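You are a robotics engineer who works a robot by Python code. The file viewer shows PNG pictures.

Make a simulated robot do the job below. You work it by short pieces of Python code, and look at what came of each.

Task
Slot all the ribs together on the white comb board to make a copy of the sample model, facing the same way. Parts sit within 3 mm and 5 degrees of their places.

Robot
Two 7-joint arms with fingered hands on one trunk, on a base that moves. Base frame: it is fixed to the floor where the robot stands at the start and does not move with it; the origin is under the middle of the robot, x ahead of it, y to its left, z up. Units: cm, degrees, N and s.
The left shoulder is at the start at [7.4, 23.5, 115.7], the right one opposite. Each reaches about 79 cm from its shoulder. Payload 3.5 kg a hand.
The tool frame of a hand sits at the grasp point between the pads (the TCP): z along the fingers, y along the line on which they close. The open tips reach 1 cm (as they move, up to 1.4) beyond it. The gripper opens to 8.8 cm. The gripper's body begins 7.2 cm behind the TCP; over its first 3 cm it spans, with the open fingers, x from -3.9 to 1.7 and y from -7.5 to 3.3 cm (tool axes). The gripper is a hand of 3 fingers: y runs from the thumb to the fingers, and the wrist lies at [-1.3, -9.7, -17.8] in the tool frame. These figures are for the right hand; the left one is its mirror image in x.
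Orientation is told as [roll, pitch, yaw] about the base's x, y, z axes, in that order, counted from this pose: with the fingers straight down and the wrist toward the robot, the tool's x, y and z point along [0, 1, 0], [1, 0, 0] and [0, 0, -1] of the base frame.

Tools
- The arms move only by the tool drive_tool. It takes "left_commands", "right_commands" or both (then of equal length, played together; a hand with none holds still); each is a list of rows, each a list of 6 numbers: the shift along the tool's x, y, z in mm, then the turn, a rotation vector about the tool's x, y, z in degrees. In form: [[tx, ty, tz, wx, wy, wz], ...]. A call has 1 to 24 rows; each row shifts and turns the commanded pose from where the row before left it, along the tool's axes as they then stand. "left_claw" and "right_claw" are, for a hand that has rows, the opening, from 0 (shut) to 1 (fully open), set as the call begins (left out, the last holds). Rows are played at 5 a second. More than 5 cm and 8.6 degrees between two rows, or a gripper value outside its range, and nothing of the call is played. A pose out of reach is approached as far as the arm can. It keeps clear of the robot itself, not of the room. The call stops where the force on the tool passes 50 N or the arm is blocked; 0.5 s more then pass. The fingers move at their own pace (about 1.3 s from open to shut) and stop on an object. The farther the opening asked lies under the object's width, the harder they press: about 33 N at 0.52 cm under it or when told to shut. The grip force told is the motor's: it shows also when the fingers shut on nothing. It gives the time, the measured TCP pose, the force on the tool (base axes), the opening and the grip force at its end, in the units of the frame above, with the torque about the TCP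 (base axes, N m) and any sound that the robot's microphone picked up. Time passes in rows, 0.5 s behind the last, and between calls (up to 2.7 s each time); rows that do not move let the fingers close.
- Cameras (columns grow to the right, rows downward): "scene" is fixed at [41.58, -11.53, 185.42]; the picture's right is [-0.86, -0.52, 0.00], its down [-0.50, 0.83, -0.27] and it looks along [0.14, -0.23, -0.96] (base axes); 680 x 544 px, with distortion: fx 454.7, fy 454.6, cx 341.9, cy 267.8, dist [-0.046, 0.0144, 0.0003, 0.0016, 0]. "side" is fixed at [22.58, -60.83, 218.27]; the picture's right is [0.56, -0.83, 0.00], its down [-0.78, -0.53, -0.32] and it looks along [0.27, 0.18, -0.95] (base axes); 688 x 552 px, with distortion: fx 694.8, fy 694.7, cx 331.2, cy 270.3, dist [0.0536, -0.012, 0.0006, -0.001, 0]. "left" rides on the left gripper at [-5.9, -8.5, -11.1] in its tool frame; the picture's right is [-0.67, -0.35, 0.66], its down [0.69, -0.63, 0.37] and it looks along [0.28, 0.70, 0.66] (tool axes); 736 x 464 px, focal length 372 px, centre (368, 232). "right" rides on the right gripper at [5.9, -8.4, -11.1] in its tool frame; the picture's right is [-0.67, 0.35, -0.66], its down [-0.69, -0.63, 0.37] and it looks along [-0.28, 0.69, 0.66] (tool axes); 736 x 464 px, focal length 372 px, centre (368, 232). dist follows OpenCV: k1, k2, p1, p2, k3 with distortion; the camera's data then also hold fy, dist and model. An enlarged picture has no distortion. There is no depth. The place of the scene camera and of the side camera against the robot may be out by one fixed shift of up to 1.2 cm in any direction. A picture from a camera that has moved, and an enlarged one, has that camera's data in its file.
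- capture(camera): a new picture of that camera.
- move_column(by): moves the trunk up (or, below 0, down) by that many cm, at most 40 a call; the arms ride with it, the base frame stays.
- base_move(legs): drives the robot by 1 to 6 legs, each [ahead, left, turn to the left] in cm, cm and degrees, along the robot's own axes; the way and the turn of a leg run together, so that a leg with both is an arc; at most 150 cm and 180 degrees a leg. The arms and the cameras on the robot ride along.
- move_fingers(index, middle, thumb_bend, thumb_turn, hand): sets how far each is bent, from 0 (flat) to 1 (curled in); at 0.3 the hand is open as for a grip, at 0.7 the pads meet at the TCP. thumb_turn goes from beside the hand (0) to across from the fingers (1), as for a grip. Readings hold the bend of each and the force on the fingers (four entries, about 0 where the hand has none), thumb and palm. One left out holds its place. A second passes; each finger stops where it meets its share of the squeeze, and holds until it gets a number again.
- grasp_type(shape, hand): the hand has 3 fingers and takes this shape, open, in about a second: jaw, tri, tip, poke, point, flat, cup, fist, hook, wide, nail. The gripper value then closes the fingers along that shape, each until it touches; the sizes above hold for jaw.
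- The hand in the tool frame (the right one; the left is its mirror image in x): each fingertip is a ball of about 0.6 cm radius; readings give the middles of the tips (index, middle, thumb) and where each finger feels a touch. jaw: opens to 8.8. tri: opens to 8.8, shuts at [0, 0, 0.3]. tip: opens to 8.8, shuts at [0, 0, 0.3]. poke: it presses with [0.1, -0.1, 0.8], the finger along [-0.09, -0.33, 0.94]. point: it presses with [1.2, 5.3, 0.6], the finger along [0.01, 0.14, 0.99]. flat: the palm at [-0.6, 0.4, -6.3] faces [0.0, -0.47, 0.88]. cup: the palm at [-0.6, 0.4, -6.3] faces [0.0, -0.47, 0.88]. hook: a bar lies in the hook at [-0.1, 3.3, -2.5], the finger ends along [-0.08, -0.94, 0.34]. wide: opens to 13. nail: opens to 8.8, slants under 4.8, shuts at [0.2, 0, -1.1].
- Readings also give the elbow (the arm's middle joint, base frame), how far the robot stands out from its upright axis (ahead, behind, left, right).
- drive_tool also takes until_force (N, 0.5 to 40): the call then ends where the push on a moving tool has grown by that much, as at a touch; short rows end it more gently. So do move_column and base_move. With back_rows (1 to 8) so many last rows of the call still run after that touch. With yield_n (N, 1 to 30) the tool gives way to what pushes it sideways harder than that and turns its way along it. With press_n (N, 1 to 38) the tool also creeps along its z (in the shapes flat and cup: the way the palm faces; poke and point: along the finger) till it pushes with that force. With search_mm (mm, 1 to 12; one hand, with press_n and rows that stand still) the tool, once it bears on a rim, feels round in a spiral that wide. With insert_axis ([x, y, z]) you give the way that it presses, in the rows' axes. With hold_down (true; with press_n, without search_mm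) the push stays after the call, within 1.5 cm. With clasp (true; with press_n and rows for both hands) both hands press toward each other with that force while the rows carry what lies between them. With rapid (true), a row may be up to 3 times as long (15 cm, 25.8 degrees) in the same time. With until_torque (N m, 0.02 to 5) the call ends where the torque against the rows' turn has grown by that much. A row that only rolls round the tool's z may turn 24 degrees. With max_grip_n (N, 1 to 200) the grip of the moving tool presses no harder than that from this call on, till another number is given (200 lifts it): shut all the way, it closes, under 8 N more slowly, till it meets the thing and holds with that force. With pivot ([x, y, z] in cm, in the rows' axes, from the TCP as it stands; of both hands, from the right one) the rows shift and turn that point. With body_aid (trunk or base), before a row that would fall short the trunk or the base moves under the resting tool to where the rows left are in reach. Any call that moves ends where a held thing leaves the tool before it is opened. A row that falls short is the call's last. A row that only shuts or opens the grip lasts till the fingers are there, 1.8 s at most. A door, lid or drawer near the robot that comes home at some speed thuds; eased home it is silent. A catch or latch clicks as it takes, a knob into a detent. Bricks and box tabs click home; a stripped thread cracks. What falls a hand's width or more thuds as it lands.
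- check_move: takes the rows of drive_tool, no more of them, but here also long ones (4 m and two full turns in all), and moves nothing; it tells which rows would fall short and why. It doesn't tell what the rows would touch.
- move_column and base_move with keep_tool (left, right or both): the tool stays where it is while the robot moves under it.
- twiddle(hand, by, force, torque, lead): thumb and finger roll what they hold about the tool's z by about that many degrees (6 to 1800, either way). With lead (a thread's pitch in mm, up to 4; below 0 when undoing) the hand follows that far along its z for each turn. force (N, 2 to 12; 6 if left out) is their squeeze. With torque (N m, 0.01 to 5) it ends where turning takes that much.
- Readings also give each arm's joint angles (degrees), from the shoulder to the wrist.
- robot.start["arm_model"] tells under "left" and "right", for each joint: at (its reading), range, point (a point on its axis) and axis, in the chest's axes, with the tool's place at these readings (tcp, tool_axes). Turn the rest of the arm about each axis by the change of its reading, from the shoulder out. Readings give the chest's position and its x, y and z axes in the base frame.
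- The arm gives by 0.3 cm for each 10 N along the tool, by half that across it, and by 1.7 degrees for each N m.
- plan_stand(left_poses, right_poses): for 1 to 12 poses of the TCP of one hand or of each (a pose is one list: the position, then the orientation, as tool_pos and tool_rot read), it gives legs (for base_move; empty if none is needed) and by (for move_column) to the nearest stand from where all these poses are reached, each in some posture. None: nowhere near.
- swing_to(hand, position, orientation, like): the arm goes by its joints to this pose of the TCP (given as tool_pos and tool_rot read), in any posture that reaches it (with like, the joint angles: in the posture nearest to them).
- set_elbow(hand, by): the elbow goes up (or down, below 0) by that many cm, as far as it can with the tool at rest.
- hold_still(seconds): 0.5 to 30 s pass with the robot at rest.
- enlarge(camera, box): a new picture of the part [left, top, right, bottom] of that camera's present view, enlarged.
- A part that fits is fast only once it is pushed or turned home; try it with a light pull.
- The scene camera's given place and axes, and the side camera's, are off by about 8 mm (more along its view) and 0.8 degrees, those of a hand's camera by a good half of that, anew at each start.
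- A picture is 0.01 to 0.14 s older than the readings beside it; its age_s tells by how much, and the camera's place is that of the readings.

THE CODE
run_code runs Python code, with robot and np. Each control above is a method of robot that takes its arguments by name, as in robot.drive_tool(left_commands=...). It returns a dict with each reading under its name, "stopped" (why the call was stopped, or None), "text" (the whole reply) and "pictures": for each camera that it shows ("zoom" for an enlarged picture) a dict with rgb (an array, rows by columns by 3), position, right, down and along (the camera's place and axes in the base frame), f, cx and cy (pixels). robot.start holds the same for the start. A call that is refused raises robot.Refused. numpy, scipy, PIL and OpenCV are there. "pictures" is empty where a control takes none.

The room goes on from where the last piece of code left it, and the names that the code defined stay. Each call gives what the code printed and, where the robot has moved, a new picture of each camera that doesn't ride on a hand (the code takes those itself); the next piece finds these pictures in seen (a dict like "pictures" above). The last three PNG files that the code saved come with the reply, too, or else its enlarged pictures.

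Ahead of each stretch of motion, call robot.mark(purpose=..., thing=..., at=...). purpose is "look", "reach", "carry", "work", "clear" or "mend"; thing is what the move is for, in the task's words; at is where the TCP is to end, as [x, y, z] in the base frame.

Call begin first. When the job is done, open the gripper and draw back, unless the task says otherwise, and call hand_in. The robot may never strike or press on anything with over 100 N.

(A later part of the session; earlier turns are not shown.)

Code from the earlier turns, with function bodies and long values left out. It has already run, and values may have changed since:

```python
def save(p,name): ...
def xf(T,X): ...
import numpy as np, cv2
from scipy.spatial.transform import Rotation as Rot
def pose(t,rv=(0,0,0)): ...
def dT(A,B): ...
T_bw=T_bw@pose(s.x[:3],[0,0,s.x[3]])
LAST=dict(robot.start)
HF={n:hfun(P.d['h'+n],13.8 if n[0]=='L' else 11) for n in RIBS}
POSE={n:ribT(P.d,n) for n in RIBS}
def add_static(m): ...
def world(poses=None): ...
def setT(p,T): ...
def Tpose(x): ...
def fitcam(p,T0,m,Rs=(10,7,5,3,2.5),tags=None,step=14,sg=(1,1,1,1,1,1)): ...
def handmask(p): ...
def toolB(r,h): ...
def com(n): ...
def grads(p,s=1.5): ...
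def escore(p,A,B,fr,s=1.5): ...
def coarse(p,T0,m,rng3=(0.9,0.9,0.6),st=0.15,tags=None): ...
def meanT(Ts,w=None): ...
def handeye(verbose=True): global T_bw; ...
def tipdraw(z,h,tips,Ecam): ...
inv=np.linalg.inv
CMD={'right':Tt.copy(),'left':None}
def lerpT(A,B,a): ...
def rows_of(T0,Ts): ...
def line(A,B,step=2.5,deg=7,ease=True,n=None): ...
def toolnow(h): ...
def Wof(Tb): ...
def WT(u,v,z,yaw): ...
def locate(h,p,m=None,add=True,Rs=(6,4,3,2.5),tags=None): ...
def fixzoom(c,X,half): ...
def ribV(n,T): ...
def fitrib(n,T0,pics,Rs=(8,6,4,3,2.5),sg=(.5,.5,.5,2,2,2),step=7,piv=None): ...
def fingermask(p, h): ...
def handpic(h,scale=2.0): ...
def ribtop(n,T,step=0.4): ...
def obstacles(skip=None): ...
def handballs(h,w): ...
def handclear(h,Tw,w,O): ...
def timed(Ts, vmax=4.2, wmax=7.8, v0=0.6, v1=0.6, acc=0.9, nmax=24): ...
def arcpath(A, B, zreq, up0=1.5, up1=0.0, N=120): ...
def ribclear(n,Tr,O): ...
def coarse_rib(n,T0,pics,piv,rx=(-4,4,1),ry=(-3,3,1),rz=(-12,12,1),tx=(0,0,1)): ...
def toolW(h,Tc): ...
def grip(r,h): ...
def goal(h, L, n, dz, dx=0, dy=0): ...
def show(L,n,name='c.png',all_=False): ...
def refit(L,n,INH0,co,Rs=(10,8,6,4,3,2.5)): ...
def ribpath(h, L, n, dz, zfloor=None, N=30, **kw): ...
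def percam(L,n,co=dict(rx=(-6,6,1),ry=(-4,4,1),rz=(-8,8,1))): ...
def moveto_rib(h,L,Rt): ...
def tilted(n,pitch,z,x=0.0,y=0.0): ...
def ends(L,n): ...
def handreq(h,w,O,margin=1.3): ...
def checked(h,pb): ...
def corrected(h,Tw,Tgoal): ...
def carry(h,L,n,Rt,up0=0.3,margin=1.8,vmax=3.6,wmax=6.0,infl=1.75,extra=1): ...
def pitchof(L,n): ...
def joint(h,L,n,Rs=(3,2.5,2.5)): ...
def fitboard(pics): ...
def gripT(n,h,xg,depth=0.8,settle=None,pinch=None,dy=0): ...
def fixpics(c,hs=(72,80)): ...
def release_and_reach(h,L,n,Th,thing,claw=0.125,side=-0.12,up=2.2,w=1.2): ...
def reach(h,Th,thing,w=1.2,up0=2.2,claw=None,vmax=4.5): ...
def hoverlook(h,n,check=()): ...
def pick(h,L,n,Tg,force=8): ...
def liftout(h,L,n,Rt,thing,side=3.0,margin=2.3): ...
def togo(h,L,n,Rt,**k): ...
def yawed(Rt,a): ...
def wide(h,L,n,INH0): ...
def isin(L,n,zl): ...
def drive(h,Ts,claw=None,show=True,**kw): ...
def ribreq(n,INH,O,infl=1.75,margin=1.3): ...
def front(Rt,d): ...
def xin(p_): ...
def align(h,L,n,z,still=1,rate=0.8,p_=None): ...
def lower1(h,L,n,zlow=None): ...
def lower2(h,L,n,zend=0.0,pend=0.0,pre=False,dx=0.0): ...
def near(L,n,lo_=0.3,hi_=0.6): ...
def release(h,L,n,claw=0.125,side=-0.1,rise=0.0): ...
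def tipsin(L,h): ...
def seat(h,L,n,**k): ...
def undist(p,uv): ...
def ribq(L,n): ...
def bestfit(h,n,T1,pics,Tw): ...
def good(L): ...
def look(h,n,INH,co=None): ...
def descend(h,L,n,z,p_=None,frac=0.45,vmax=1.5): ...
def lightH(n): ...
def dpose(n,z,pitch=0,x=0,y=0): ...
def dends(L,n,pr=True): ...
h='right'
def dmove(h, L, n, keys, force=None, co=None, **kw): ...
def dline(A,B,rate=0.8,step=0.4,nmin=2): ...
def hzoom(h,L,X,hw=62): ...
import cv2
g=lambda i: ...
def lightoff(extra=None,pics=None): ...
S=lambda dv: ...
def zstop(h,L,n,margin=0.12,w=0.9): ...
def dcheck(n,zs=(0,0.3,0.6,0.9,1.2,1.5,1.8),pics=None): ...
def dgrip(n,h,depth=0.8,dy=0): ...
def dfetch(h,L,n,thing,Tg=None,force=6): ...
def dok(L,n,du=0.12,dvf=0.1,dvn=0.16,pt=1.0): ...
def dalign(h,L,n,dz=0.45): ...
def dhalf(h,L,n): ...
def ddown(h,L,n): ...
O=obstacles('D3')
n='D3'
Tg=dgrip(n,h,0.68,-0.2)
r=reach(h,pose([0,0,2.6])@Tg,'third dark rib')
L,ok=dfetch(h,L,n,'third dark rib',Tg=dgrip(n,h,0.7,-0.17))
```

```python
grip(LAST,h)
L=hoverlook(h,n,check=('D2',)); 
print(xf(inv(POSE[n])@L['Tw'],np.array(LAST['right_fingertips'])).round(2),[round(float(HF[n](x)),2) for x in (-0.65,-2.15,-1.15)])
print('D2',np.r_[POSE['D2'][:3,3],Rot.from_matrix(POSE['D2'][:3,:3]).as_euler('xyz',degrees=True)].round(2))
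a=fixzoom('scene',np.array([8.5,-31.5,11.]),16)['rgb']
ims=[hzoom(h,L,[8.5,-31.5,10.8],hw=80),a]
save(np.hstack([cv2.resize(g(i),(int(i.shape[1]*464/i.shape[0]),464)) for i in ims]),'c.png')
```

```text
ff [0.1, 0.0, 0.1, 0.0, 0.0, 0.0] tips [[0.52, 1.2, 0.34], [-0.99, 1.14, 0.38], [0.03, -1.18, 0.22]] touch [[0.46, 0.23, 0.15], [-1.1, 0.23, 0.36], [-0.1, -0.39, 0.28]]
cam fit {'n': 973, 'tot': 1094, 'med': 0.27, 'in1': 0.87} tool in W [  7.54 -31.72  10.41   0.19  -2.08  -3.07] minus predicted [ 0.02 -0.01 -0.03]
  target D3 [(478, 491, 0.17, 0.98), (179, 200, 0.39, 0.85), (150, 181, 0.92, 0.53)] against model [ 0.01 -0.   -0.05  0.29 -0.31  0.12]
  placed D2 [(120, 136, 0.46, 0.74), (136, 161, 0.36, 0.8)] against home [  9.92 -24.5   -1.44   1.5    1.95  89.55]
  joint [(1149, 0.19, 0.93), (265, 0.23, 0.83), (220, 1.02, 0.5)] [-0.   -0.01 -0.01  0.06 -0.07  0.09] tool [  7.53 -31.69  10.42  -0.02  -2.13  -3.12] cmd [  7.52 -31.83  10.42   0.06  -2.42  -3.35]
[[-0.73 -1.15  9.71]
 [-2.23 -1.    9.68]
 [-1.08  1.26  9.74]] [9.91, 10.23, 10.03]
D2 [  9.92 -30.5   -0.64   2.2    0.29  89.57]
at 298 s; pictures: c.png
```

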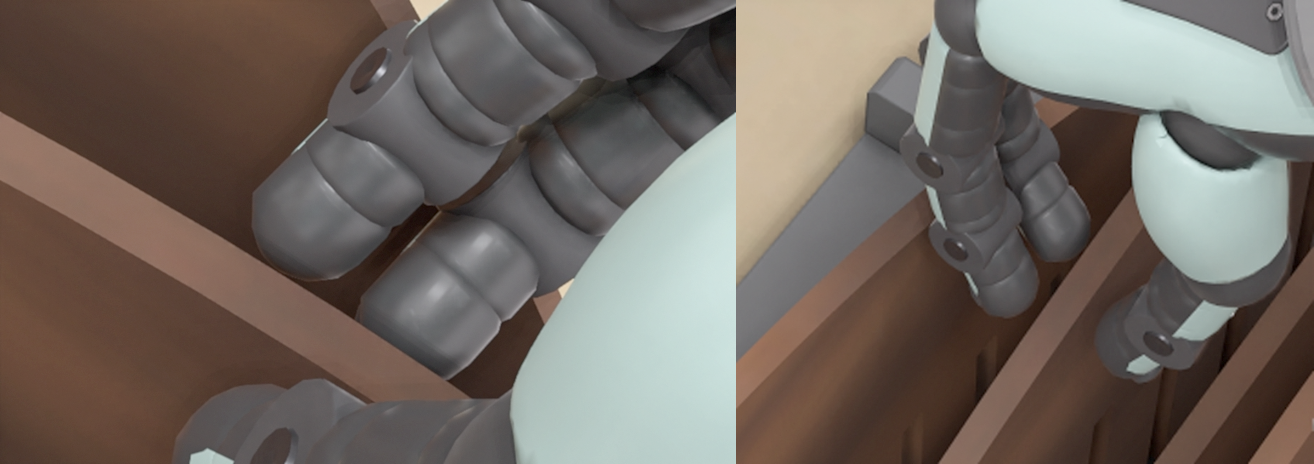

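```python
POSE['D2']=pose([10.0,-30.5,0.4],[0,0,90])
Tg=dgrip(n,h,0.7,-0.25); Tgc=corrected(h,L['Tw'],Tg); print(dT(CMD[h],Tgc).round(2))
T1=Tgc.copy(); T1[2,3]=CMD[h][2,3]-0.05
r=drive(h,[T1,lerpT(T1,Tgc,0.5),Tgc],claw=0.09,until_force=4); grip(r,h)
if r['stopped'] is None:
    r=drive(h,[Tgc]*2,claw=0,max_grip_n=6); grip(r,h)
    L=look(h,n,inv(Tg)@POSE[n],co=dict(rx=(-2,2,1),ry=(-1,1,1),rz=(-1,1,1))); tipsin(L,h); show(L,n)
```

```text
[ 0.01 -0.15  0.36 -0.17  0.03 -0.12]
right ft_force=[0.2, -0.4, -0.4] moment=[-0.01, 0.0, 0.0] width=0.85 gripper_force=0.2 stopped= None
  at [  7.38 -31.71  10.11   0.32  -2.43  -3.2 ] off cmd [ 0.1  -0.01 -0.06  0.17  0.24 -0.04] rows 3 t 298.5
  ff [0.1, 0.1, 0.1, 0.0, 0.1, 0.0] tips [[0.52, 0.97, 0.37], [-0.86, 1.05, 0.25], [-0.01, -1.13, 0.21]] touch None
right ft_force=[0.0, -0.9, -0.4] moment=[-0.04, -0.01, 0.01] width=0.2 gripper_force=5.4 stopped= None
  at [  7.4  -31.7   10.12   0.33  -2.44  -3.17] off cmd [ 0.11  0.01 -0.06  0.15  0.25 -0.06] rows 2 t 299.4
  ff [3.4, 2.4, 0.0, 0.1, 5.8, 0.1] tips [[0.52, 0.57, 0.36], [-0.9, 0.69, 0.39], [-0.02, -0.78, 0.23]] touch [[0.47, 0.19, 0.38], [-1.02, 0.29, 0.35], [0.01, -0.23, 0.17]]
  look q [0.94, 0.8, 0.89] tool [  7.3  -31.7   10.01   0.42  -2.41  -3.09] moved in hand [ 0.01  0.22 -0.   -1.96  0.37 -0.03] 
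  rib against home [ -7.63  31.7   -0.42  -1.7    1.46 -90.  ]
  tips in rib [[-0.68, -0.61, 9.28], [-2.1, -0.66, 9.25], [-1.15, 0.77, 9.4]]
at 299 s; pictures: scene, side, c.png
```

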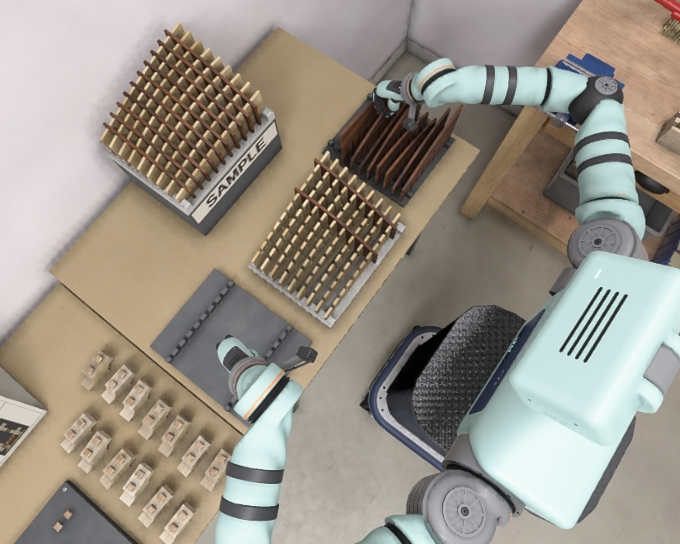

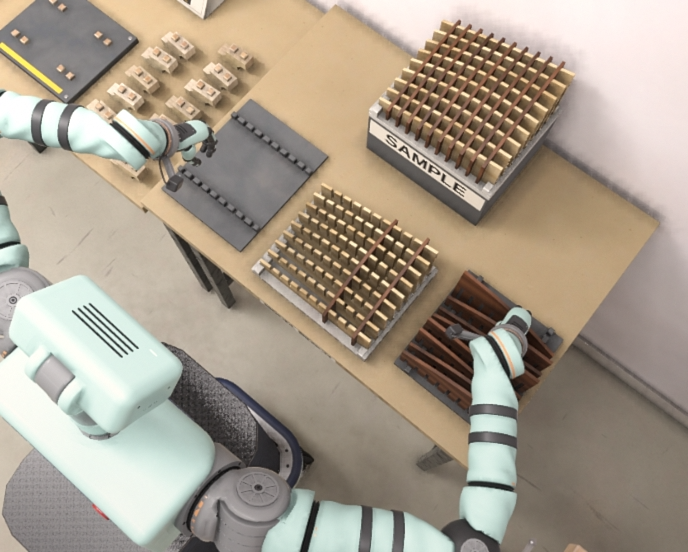

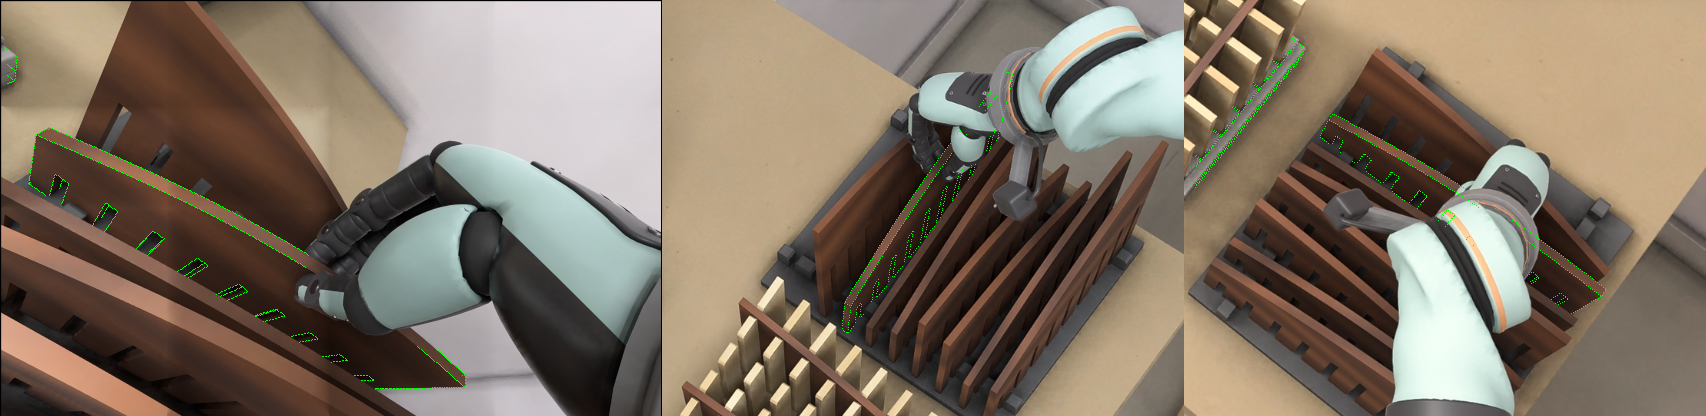

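```python
def dcarry(h,L1,n,thing):
    Rt=dpose(n,lightH(n).max()+1.1)
    L2=liftout(h,L1,n,Rt,thing,side=1.5,margin=2.0)
    if L2 is None: return L1,False
    tipsin(L2,h); d=dT(L1['INH'],L2['INH'])
    if not good(L2) or np.abs(d[3:]).max()>7: print('check grip',d.round(2)); return L2,False
    L3=togo(h,L2,n,Rt,infl=2.2,margin=1.3,vmax=3.4,wmax=6.5)
    if L3 is None: return L2,False
    dends(L3,n); tipsin(L3,h); return L3,True
L,ok=dcarry(h,L,n,'third dark rib'); print(ok); show(L,n)
```

```text
9 rib clear [0.0, 0.0, 1.2, 1.7, 1.7, 1.7, 1.9, 2.0, 2.2]
right ft_force=[-0.1, -0.3, -0.4] moment=[-0.01, -0.01, -0.01] width=0.2 gripper_force=5.4 stopped= None
  at [  7.18 -30.17  21.87   0.16  -2.36   0.94] off cmd [ 0.11  0.08 -0.16  0.17  0.16  0.01] rows 9 t 301.6
  ff [3.8, 2.3, 0.0, 0.0, 5.9, 0.1] tips [[0.47, 0.65, 0.24], [-1.03, 0.64, 0.43], [-0.02, -0.78, 0.23]] touch [[0.45, 0.31, 0.29], [-0.99, 0.32, 0.35], [0.01, -0.27, 0.26]]
  look q [0.92, 0.91, 0.76] tool [  6.96 -30.18  21.82   0.14  -2.47   0.96] moved in hand [-0.02  0.01 -0.    3.24  0.08 -1.45] 
  rib against home [ -6.71  30.27  11.38   1.09  -0.74 -87.42]
  tips in rib [[-0.7, -0.68, 9.44], [-2.2, -0.64, 9.24], [-1.15, 0.76, 9.36]]
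20 rib clear [2.9, 3.2, 3.1, 2.9, 3.6, 4.3, 4.7, 4.8, 4.8, 4.4, 3.6, 3.3, 3.4, 3.5, 3.6, 3.0, 2.4, 1.6, 1.1, 0.9] hand clear 9.7
right ft_force=[-0.7, 0.0, -1.0] moment=[0.01, -0.03, -0.04] width=0.05 gripper_force=6.0 stopped= None
  at [ 1.23  1.44 21.91  0.19 -3.49 88.3 ] off cmd [ 0.03  0.08  0.16  0.21 -0.05  0.07] rows 22 t 306.8
  ff [3.3, 2.0, 0.1, 0.0, 5.5, 0.1] tips [[0.47, 0.65, 0.24], [-1.03, 0.7, 0.27], [-0.08, -0.81, 0.32]] touch [[0.48, 0.17, 0.24], [-1.06, 0.14, 0.37], [-0.15, -0.42, 0.3]]
  look q [0.95, 0.96, 0.75] tool [ 1.12  1.43 21.93  0.09 -3.48 88.28] moved in hand [-0.02  0.05 -0.06 -1.7   0.55 -0.15] 
  rib against home [-0.12 -0.43 11.42 -1.53  0.82 -0.25]
  ends against home (along, across, up): [[-0.11, -0.38, 11.58], [-0.12, -0.48, 11.27]]
  far (du,dv,dz) [ 0.11  0.39 11.56] near [ 0.12  0.48 11.29] roll,pitch,yaw [-1.53  0.82 -0.25]
  tips in rib [[-0.68, -0.73, 9.49], [-2.18, -0.74, 9.43], [-1.19, 0.74, 9.35]]
True
at 307 s; pictures: scene, side, c.png
```

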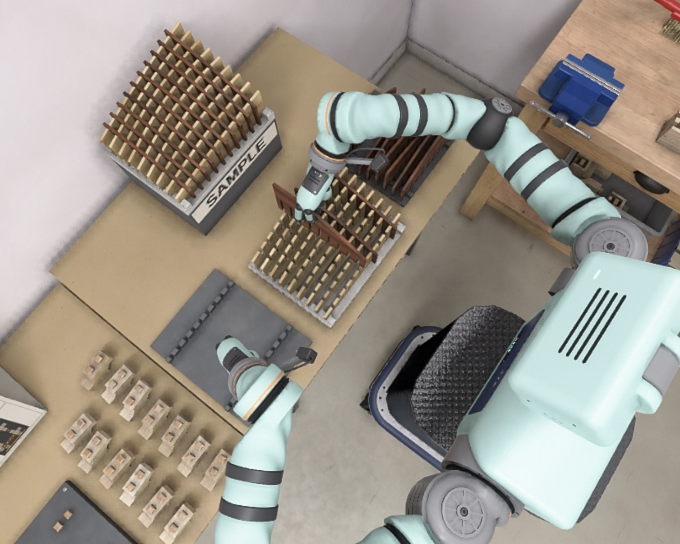

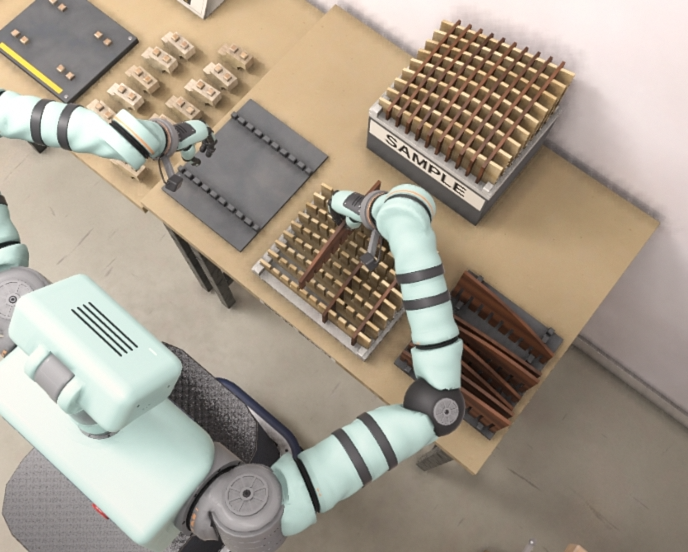

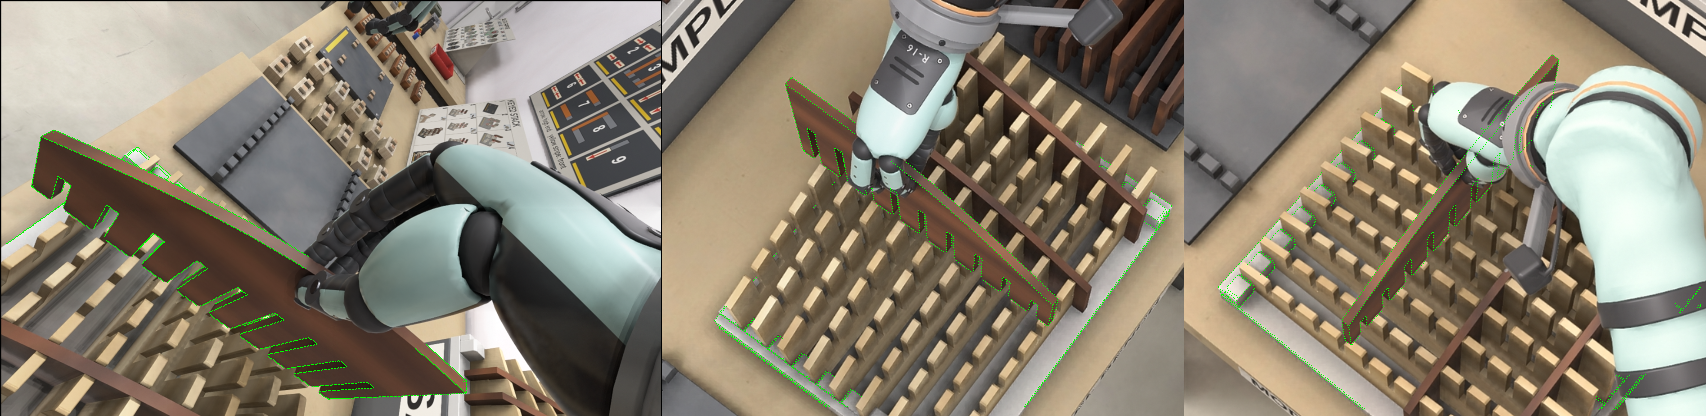

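```python
def dinsert(h,L,n,aligned=False):
    if not aligned: L=dalign(h,L,n)
    if not dok(L,n,du=0.2,dvf=0.15,dvn=0.3): print('not in line'); return L,False
    L=dhalf(h,L,n); e=dends(L,n,False)
    if LAST['stopped'] is not None or not dok(L,n,du=0.14,dvf=0.25,dvn=0.35) or e[:,2].max()>lightH(n).max()/2+0.9: print('stop at half'); return L,False
    L,ze=ddown(h,L,n); e=dends(L,n,False)
    return L,bool(e[:,2].max()<ze+0.45 and np.abs(e[:,:2]).max()<0.15)
L,ok=dinsert(h,L,n); print(ok); tipsin(L,h); show(L,n)
```

```text
right ft_force=[-0.6, 0.7, -1.0] moment=[0.02, -0.01, -0.01] width=0.05 gripper_force=6.3 stopped= None
  at [ 1.32  1.37 21.64  1.1  -2.11 88.75] off cmd [-0.04  0.18  0.08  0.04  0.09 -0.17] rows 4 t 307.7
  ff [3.4, 2.1, 0.1, 0.1, 5.4, 0.0] tips [[0.47, 0.65, 0.24], [-1.03, 0.7, 0.27], [-0.08, -0.81, 0.32]] touch [[0.5, 0.13, 0.33], [-1.04, 0.21, 0.31], [-0.12, -0.39, 0.32]]
  look q [0.96, 0.95, 0.79] tool [ 1.22  1.34 21.61  1.07 -2.29 88.74] moved in hand [-0.01 -0.01 -0.   -0.13  0.15  0.01] 
  rib against home [-0.08 -0.17 11.11 -0.49 -0.03  0.26]
  far (du,dv,dz) [ 0.08  0.21 11.11] near [ 0.08  0.12 11.12] roll,pitch,yaw [-0.49 -0.03  0.26]
not in line
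False
  tips in rib [[-0.68, -0.73, 9.49], [-2.18, -0.74, 9.44], [-1.19, 0.74, 9.35]]
at 308 s; pictures: scene, side, c.png
```

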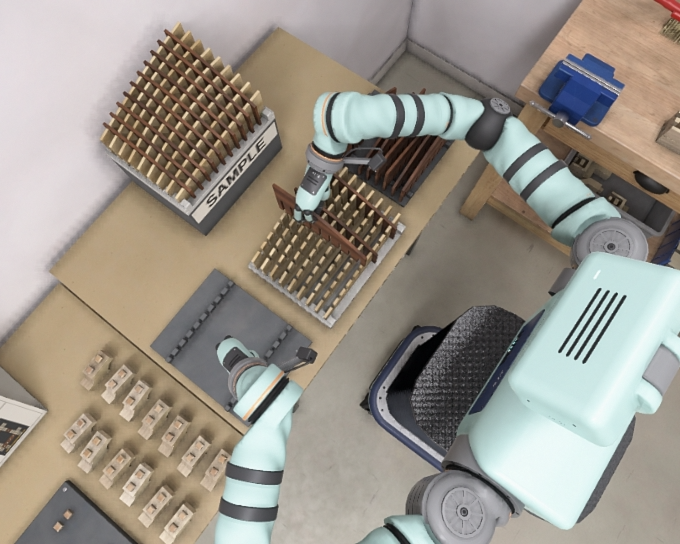

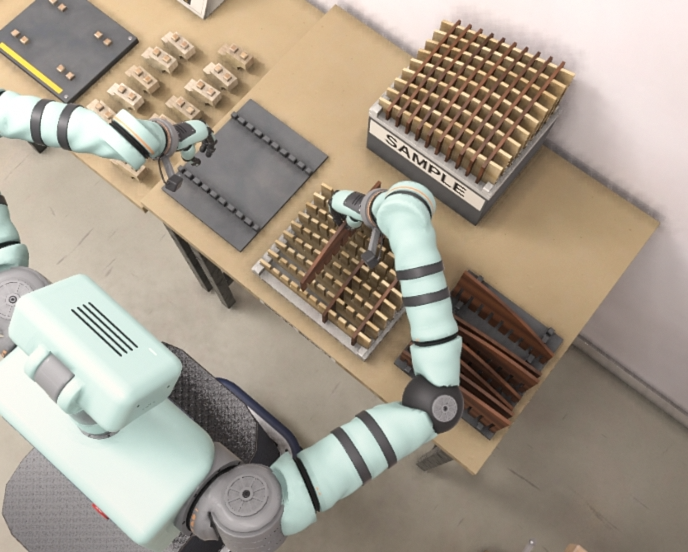

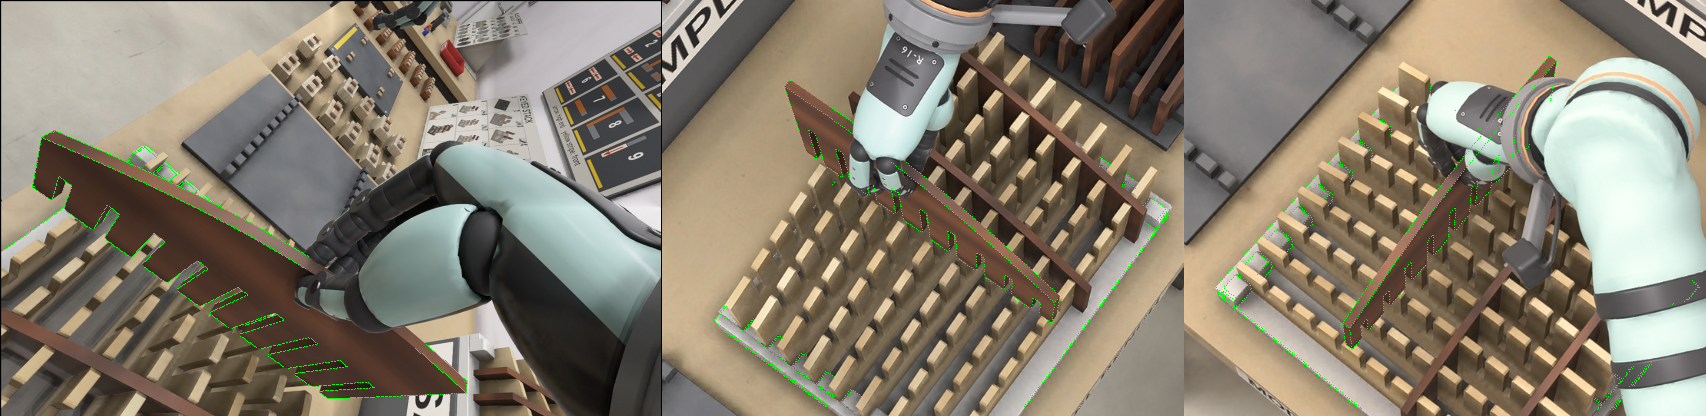

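```python
def dinsert(h,L,n,aligned=False):
    if not aligned: L=dalign(h,L,n)
    if not dok(L,n,du=0.25,dvf=0.26,dvn=0.35): print('not in line'); return L,False
    L=dhalf(h,L,n); e=dends(L,n,False)
    if LAST['stopped'] is not None or not dok(L,n,du=0.14,dvf=0.25,dvn=0.35) or e[:,2].max()>lightH(n).max()/2+0.9: print('stop at half'); return L,False
    L,ze=ddown(h,L,n); e=dends(L,n,False)
    return L,bool(e[:,2].max()<ze+0.45 and np.abs(e[:,:2]).max()<0.15)
L,ok=dinsert(h,L,n,aligned=True); print(ok); tipsin(L,h); show(L,n)
```

```text
right ft_force=[0.8, -0.7, 0.1] moment=[0.0, 0.01, -0.02] width=0.05 gripper_force=6.1 stopped= None
  at [ 1.15  1.33 16.16  0.91 -1.73 88.69] off cmd [ 0.05  0.22  0.21 -0.07 -0.05 -0.37] rows 13 t 310.7
  ff [3.4, 2.0, 0.0, 0.1, 5.4, 0.0] tips [[0.47, 0.65, 0.24], [-1.03, 0.7, 0.27], [-0.08, -0.81, 0.32]] touch [[0.55, 0.25, 0.38], [-1.04, 0.25, 0.26], [-0.06, -0.36, 0.32]]
  look q [0.97, 0.94, 0.75] tool [ 1.14  1.22 16.2   0.81 -1.69 88.74] moved in hand [ 0.01  0.02  0.02 -0.38 -0.11  0.07] 
  rib against home [-0.02  0.02  5.71 -0.26  0.1   0.32]
  far (du,dv,dz) [0.02 0.04 5.73] near [ 0.02 -0.07  5.7 ] roll,pitch,yaw [-0.26  0.1   0.32]
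stop at 1.4
right ft_force=[-0.2, 0.8, -0.8] moment=[0.03, -0.01, 0.0] width=0.08 gripper_force=5.8 stopped= None
  at [ 1.05  1.18 11.82  1.05 -1.07 88.2 ] off cmd [ 0.14  0.01  0.24  0.32 -0.   -0.19] rows 13 t 313.8
  ff [4.0, 2.1, 0.1, 0.1, 5.7, 0.0] tips [[0.47, 0.65, 0.24], [-1.0, 0.76, 0.38], [-0.08, -0.81, 0.32]] touch [[0.55, 0.15, 0.24], [-1.0, 0.29, 0.44], [-0.09, -0.33, 0.3]]
  look q [0.97, 0.94, 0.82] tool [ 1.1   1.22 11.95  0.97 -1.04 88.26] moved in hand [-0.01 -0.05  0.   -0.61  0.3   0.33] 
  rib against home [-0.01 -0.02  1.46 -0.23  0.22  0.18]
  far (du,dv,dz) [0.01 0.05 1.5 ] near [ 0.01 -0.01  1.42] roll,pitch,yaw [-0.23  0.22  0.18]
True
  tips in rib [[-0.68, -0.7, 9.46], [-2.15, -0.76, 9.29], [-1.18, 0.78, 9.35]]
at 314 s; pictures: scene, side, c.png
```

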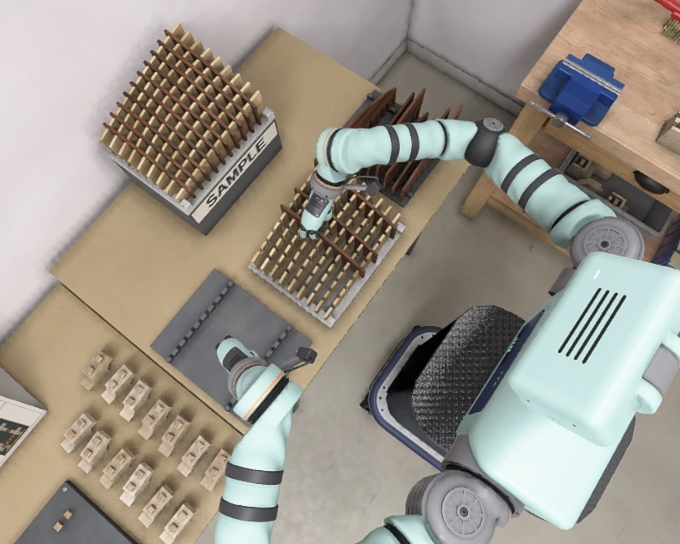

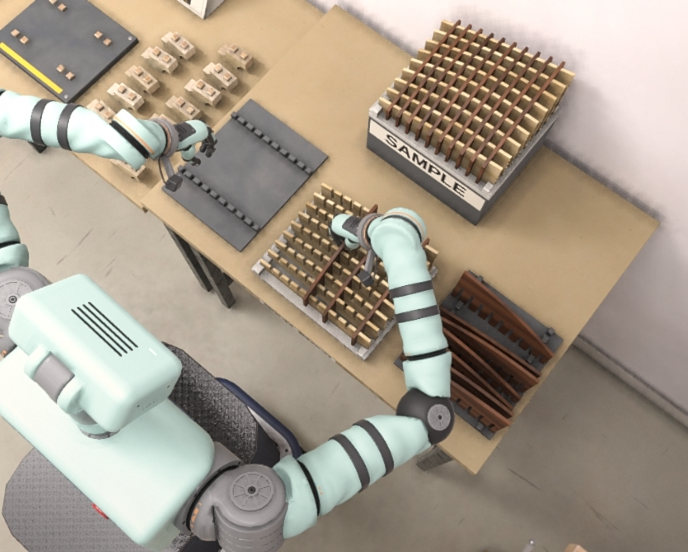

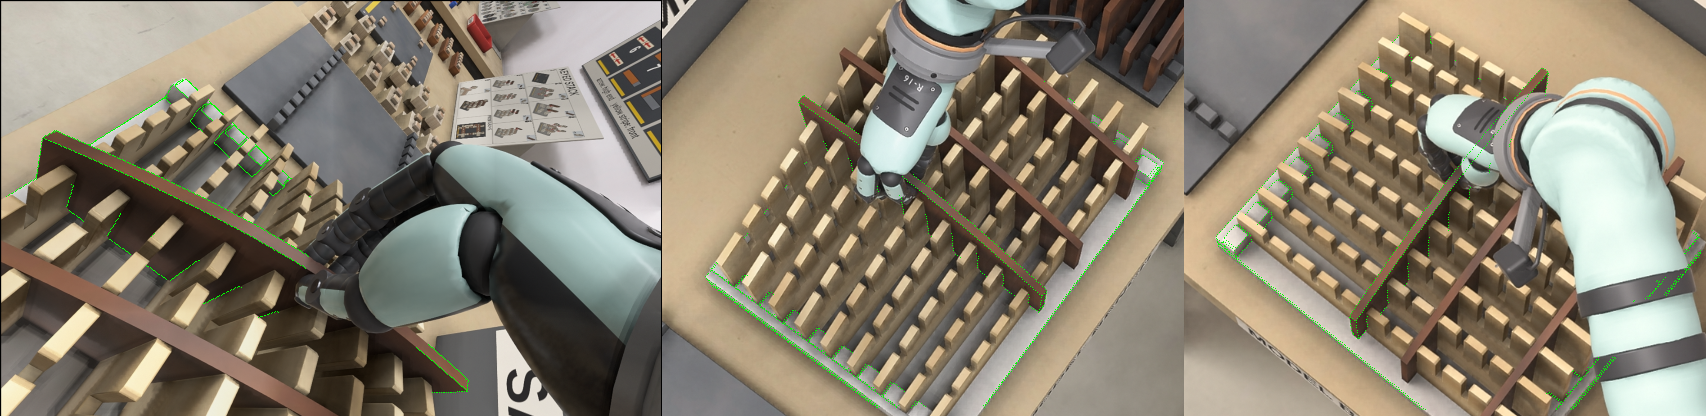

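```python
def dnext(h,L,n,n2,thing,claw=0.135,check=()):
    release(h,L,n,claw=claw,side=0.0,rise=0.3); d=dcheck(n)
    if np.abs(d[:3]).max()>0.15 or np.abs(d[3:]).max()>0.8: print('NOT HOME'); return None
    r=reach(h,pose([0,0,2.6])@dgrip(n2,h),thing)
    if r is None: return None
    L=hoverlook(h,n2,check=(n,)+tuple(check)); print('grip clear',round(handclear(h,dgrip(n2,h),1.15,obstacles(n2)),2)); return L
L2=dnext(h,L,n,'D5','fourth dark rib',check=('D2',))
if L2 is not None: L=L2; n='D5'; show(L,n); print(LAST['right_elbow'],xf(inv(T_bw),LAST['right_elbow']).round(1))
```

```text
right ft_force=[1.3, -0.6, -0.8] moment=[-0.07, 0.02, -0.04] width=0.97 gripper_force=0.0 stopped= None
  at [ 1.19  1.19 12.19  1.02 -0.92 88.26] off cmd [ 0.    0.03  0.16  0.47 -0.03 -0.25] rows 4 t 315.8
  ff [0.0, 0.0, 0.1, 0.0, 0.0, 0.0] tips [[0.47, 1.18, 0.45], [-1.0, 1.19, 0.4], [0.01, -1.27, 0.28]] touch None
  placed D3 [(113, 116, 0.11, 0.94), (116, 132, 0.22, 0.83)] against home [ 0.   -0.01  0.02 -0.15 -0.07  0.08]
17 hand clear [1.0, 2.3, 2.9, 2.7, 2.4, 2.1, 1.7, 1.5, 2.0, 3.6, 4.0, 3.7, 3.2, 2.3, 1.7, 1.4, 1.2]
right ft_force=[0.2, 1.0, 0.8] moment=[0.01, -0.01, -0.02] width=0.97 gripper_force=0.0 stopped= None
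  at [  2.72 -31.45  13.17  -0.17  -2.38  -2.7 ] off cmd [ 0.23 -0.12 -0.11 -0.08 -0.16 -0.3 ] rows 17 t 320.3
cam fit {'n': 1460, 'tot': 1584, 'med': 0.27, 'in1': 0.88} tool in W [  2.71 -31.56  13.21  -0.25  -2.36  -2.6 ] minus predicted [-0.01 -0.11  0.05]
  target D5 [(338, 346, 0.21, 0.97), (167, 176, 0.17, 0.87), (141, 150, 0.13, 0.93)] against model [ 0.01  0.01 -0.    0.07 -0.04  0.01]
  placed D3 [(132, 132, 0.08, 0.94), (132, 132, 0.13, 0.88)] against home [ 0.   -0.01  0.   -0.09 -0.07  0.06]
  placed D2 [(191, 206, 0.51, 0.74), (195, 241, 0.36, 0.74)] against home [  9.99 -24.48  -1.37   1.29   1.53  89.84]
  joint [(1754, 0.23, 0.91), (245, 0.13, 0.89), (202, 0.14, 0.89)] [ 0.01 -0.   -0.01  0.05 -0.    0.  ] tool [  2.71 -31.54  13.21  -0.3   -2.36  -2.6 ] cmd [  2.84 -31.68  13.06   0.    -2.3   -3.  ]
grip clear 1.28
[23.53, -80.51, 115.41] [-32.9 -47.   30.9]
at 320 s; pictures: scene, side, c.png
```

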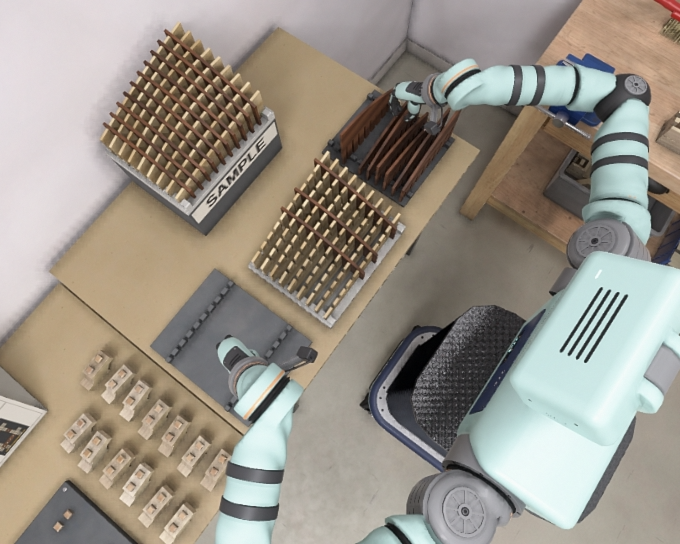

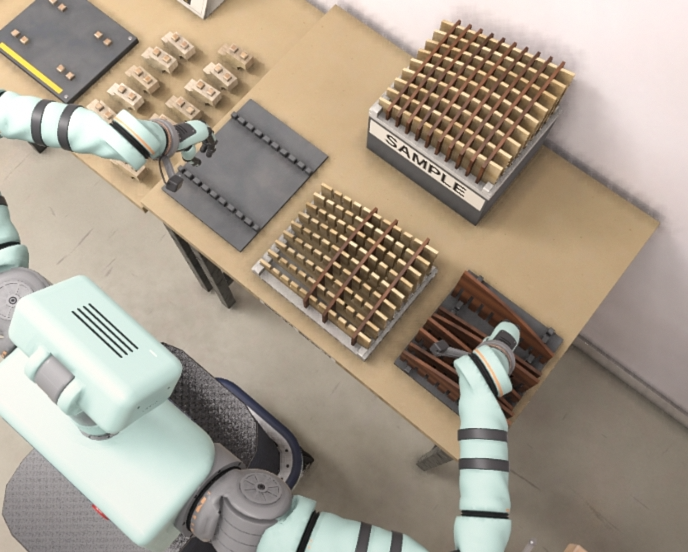

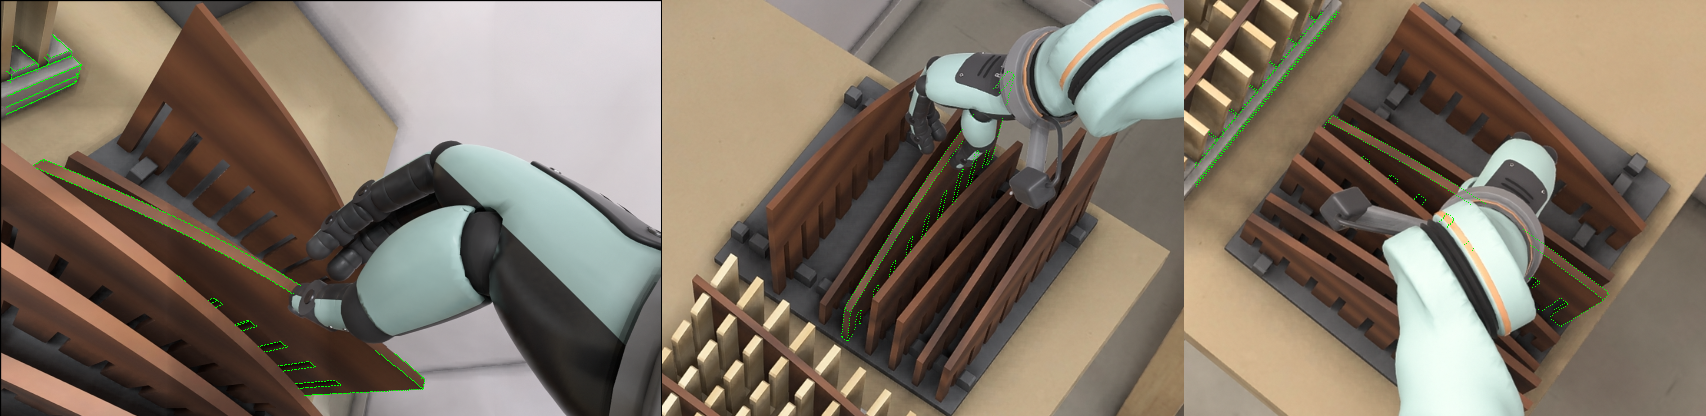

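```python
T0=pose([10.0,-30.5,0.4],[0,0,90]); pics=[L['pics'][0]]+fixpics(np.array([10,-30.5,5.]))
T1,o=coarse_rib('D2',T0,pics,[0,0,0],rx=(-8,8,1),ry=(0,0,1),rz=(-1,1,1),tx=(-0.3,0.3,0.3)); print(o.round(2))
Tk,inf,sd=fitrib('D2',T1,pics,Rs=(5,3,2.5)); print(inf,dT(T0,Tk).round(2)); POSE['D2']=Tk
L,ok=dfetch(h,L,n,'fourth dark rib'); print(ok)
if L.get('pics'): show(L,n)
```

```text
[[ 2.05  3.    0.    0.    0.  ]
 [ 1.97  3.    0.    1.    0.  ]
 [ 1.81  2.    0.   -1.    0.  ]]
[(544, 556, 0.22, 0.95), (230, 238, 0.22, 0.96), (263, 287, 0.11, 0.94)] [ 0.02  0.02 -0.01  2.92  0.05 -0.03]
right ft_force=[-0.5, -0.4, 1.2] moment=[0.0, 0.0, 0.04] width=0.97 gripper_force=0.1 stopped= None
  at [  2.99 -31.65  10.3    0.35  -2.05  -3.14] off cmd [ 0.16  0.01 -0.    0.2   0.06 -0.25] rows 4 t 321.8
right ft_force=[-1.0, -0.3, -0.1] moment=[0.01, 0.0, 0.06] width=0.04 gripper_force=5.7 stopped= None
  at [  3.   -31.67  10.28   0.31  -2.04  -3.12] off cmd [ 0.15  0.02  0.03  0.21  0.02 -0.28] rows 2 t 322.8
  ff [2.9, 3.2, 0.0, 0.0, 6.2, 0.0] tips [[0.53, 0.61, 0.32], [-0.95, 0.72, 0.38], [0.01, -0.84, 0.21]] touch [[0.5, 0.2, 0.26], [-1.01, 0.27, 0.4], [-0.07, -0.37, 0.32]]
9 rib clear [0.0, 0.1, 1.6, 1.7, 1.7, 1.6, 2.7, 3.6, 4.0]
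right ft_force=[0.7, 0.4, 0.2] moment=[-0.04, 0.01, -0.02] width=0.01 gripper_force=5.7 stopped= None
  at [  2.68 -30.1   23.76   0.26  -1.95   1.47] off cmd [ 0.18 -0.21 -0.2   0.3  -0.03 -0.36] rows 9 t 325.0
  ff [3.9, 2.4, 0.0, 0.2, 6.3, 0.0] tips [[0.61, 0.66, 0.29], [-0.95, 0.72, 0.38], [0.01, -0.84, 0.21]] touch [[0.49, 0.2, 0.31], [-1.04, 0.3, 0.36], [-0.06, -0.38, 0.31]]
  look q [0.96, 0.91, 0.73] tool [  2.8  -30.09  23.64   0.03  -1.87   1.48] moved in hand [-0.02  0.    0.11  0.84  0.07 -2.53] 
  rib against home [ -2.5   27.76  12.87   1.13  -1.   -88.04]
  tips in rib [[-0.54, -0.7, 9.73], [-2.1, -0.76, 9.64], [-1.13, 0.8, 9.72]]
19 rib clear [4.1, 3.7, 3.3, 3.5, 4.1, 4.6, 5.1, 5.1, 5.0, 4.8, 3.8, 3.3, 3.4, 3.5, 3.2, 2.5, 1.7, 1.1, 0.9] hand clear 10.3
right ft_force=[0.2, 0.1, -0.8] moment=[-0.01, -0.03, 0.01] width=0.0 gripper_force=6.2 stopped= None
  at [ 1.1  -0.97 23.05  0.55 -3.26 89.49] off cmd [ 0.24  0.11  0.04  0.34  0.19 -0.35] rows 21 t 330.0
  ff [3.7, 2.9, 0.0, 0.0, 6.7, 0.0] tips [[0.48, 0.56, 0.4], [-0.84, 0.59, 0.43], [0.01, -0.84, 0.21]] touch [[0.46, 0.16, 0.31], [-0.85, 0.23, 0.45], [0.06, -0.33, 0.3]]
  look q [0.94, 0.94, 0.78] tool [ 1.18 -0.97 23.05  0.4  -3.33 89.52] moved in hand [-0.    0.01 -0.03  0.54  0.07 -1.06] 
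  rib against home [ 0.01 -0.14 12.25  0.43 -0.23 -1.04]
  ends against home (along, across, up): [[0.01, 0.06, 12.2], [0.01, -0.34, 12.29]]
  far (du,dv,dz) [-0.01 -0.03 12.21] near [-0.01  0.32 12.29] roll,pitch,yaw [ 0.43 -0.23 -1.04]
  tips in rib [[-0.66, -0.61, 9.64], [-1.98, -0.65, 9.61], [-1.14, 0.8, 9.74]]
True
at 330 s; pictures: scene, side, c.png
```

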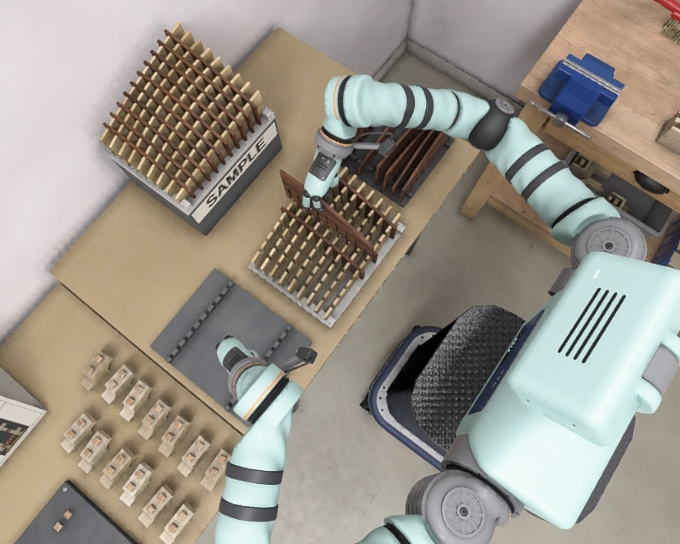

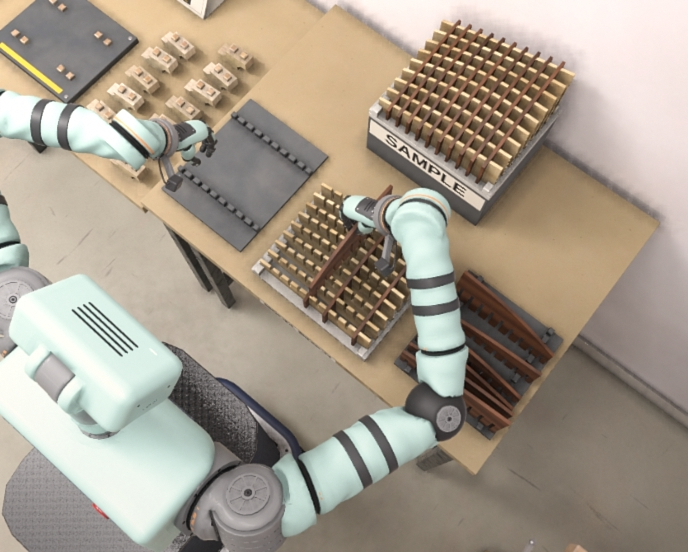

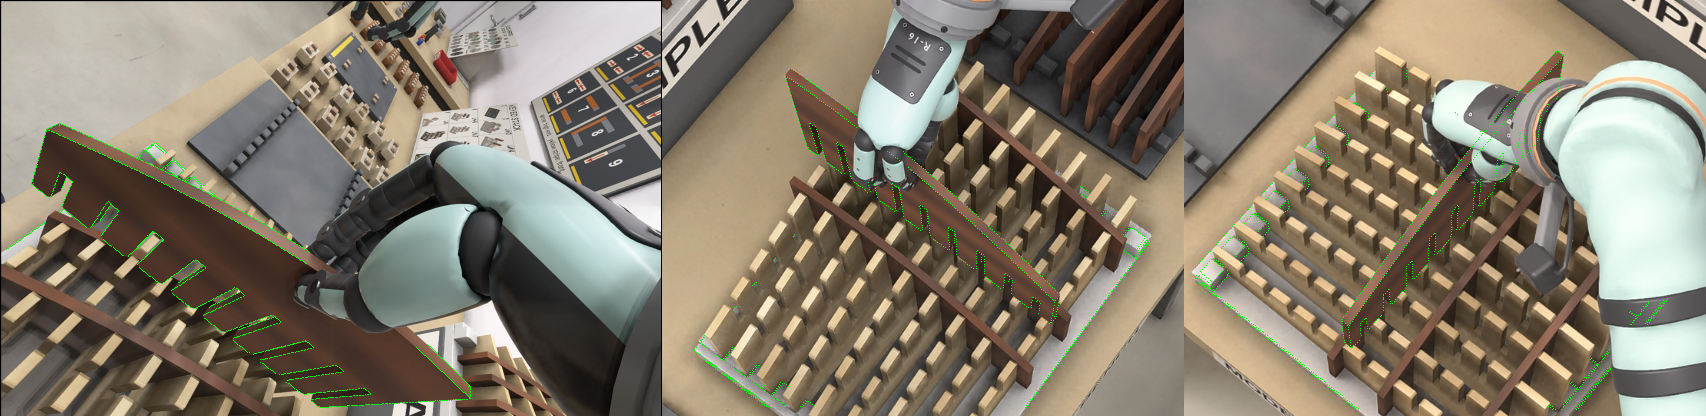

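```python
L,ok=dinsert(h,L,n); print(ok); tipsin(L,h); show(L,n)
```

```text
right ft_force=[0.2, -0.4, -1.5] moment=[-0.04, -0.01, -0.01] width=0.0 gripper_force=6.4 stopped= None
  at [ 1.32 -1.07 22.61  0.46 -4.03 90.41] off cmd [-0.01  0.21 -0.03  0.01  0.33 -0.21] rows 3 t 330.7
  ff [3.9, 2.9, 0.0, 0.0, 6.8, 0.0] tips [[0.48, 0.56, 0.4], [-0.84, 0.59, 0.43], [0.01, -0.84, 0.21]] touch [[0.52, 0.19, 0.27], [-0.92, 0.17, 0.38], [0.01, -0.45, 0.24]]
  look q [0.95, 0.95, 0.69] tool [ 1.21 -1.11 22.47  0.49 -4.07 90.53] moved in hand [-0.01  0.    0.   -0.1  -0.14 -0.06] 
  rib against home [ 0.01 -0.13 11.67 -0.4  -0.47 -0.08]
  far (du,dv,dz) [-0.01  0.11 11.59] near [-0.01  0.14 11.75] roll,pitch,yaw [-0.4  -0.47 -0.08]
right ft_force=[-0.3, -0.5, -0.7] moment=[-0.03, 0.0, 0.0] width=0.0 gripper_force=6.2 stopped= None
  at [ 1.14 -1.32 17.04 -0.17 -3.38 90.5 ] off cmd [ 0.09  0.02 -0.05  0.26  0.16 -0.2 ] rows 14 t 333.9
  ff [3.8, 2.9, 0.1, 0.1, 6.7, 0.0] tips [[0.48, 0.56, 0.4], [-0.84, 0.59, 0.43], [0.01, -0.84, 0.21]] touch [[0.56, 0.17, 0.22], [-0.99, 0.26, 0.44], [0.01, -0.42, 0.29]]
  look q [0.92, 0.93, 0.77] tool [ 1.1  -1.26 16.99 -0.28 -3.35 90.54] moved in hand [ 0.01  0.02  0.02 -0.18  0.11 -0.04] 
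  rib against home [-0.03  0.14  6.2   0.13  0.42 -0.16]
  far (du,dv,dz) [ 0.03 -0.17  6.27] near [ 0.03 -0.11  6.13] roll,pitch,yaw [ 0.13  0.42 -0.16]
stop at 1.6
right ft_force=[-1.3, -0.5, 0.1] moment=[0.01, 0.04, 0.0] width=0.07 gripper_force=5.9 stopped= stopped in row 7 (right hand): the force on the tool changed by as much as was asked; the commanded pose now lies on the row's line, as far along as the tool got
  at [ 1.11 -1.17 16.13  0.13 -3.75 90.52] off cmd [ 0.16  0.05  0.01  0.03  0.04 -0.09] rows 14 t 335.8
  ff [4.2, 2.6, 0.1, 0.0, 6.9, 0.0] tips [[0.48, 0.56, 0.4], [-0.92, 0.67, 0.3], [0.01, -0.84, 0.21]] touch [[0.51, 0.2, 0.35], [-0.94, 0.24, 0.24], [0.07, -0.31, 0.35]]
  look q [0.9, 0.94, 0.79] tool [ 1.09 -1.04 16.16 -0.07 -3.74 90.5 ] moved in hand [-0.01 -0.03  0.07 -0.33  0.28  1.03] 
  rib against home [-0.04 -0.22  5.43 -0.58  0.49  0.85]
  far (du,dv,dz) [0.04 0.36 5.51] near [0.05 0.08 5.35] roll,pitch,yaw [-0.58  0.49  0.85]
False
  tips in rib [[-0.65, -0.61, 9.55], [-2.05, -0.71, 9.65], [-1.11, 0.8, 9.66]]
at 336 s; pictures: scene, side, c.png
```

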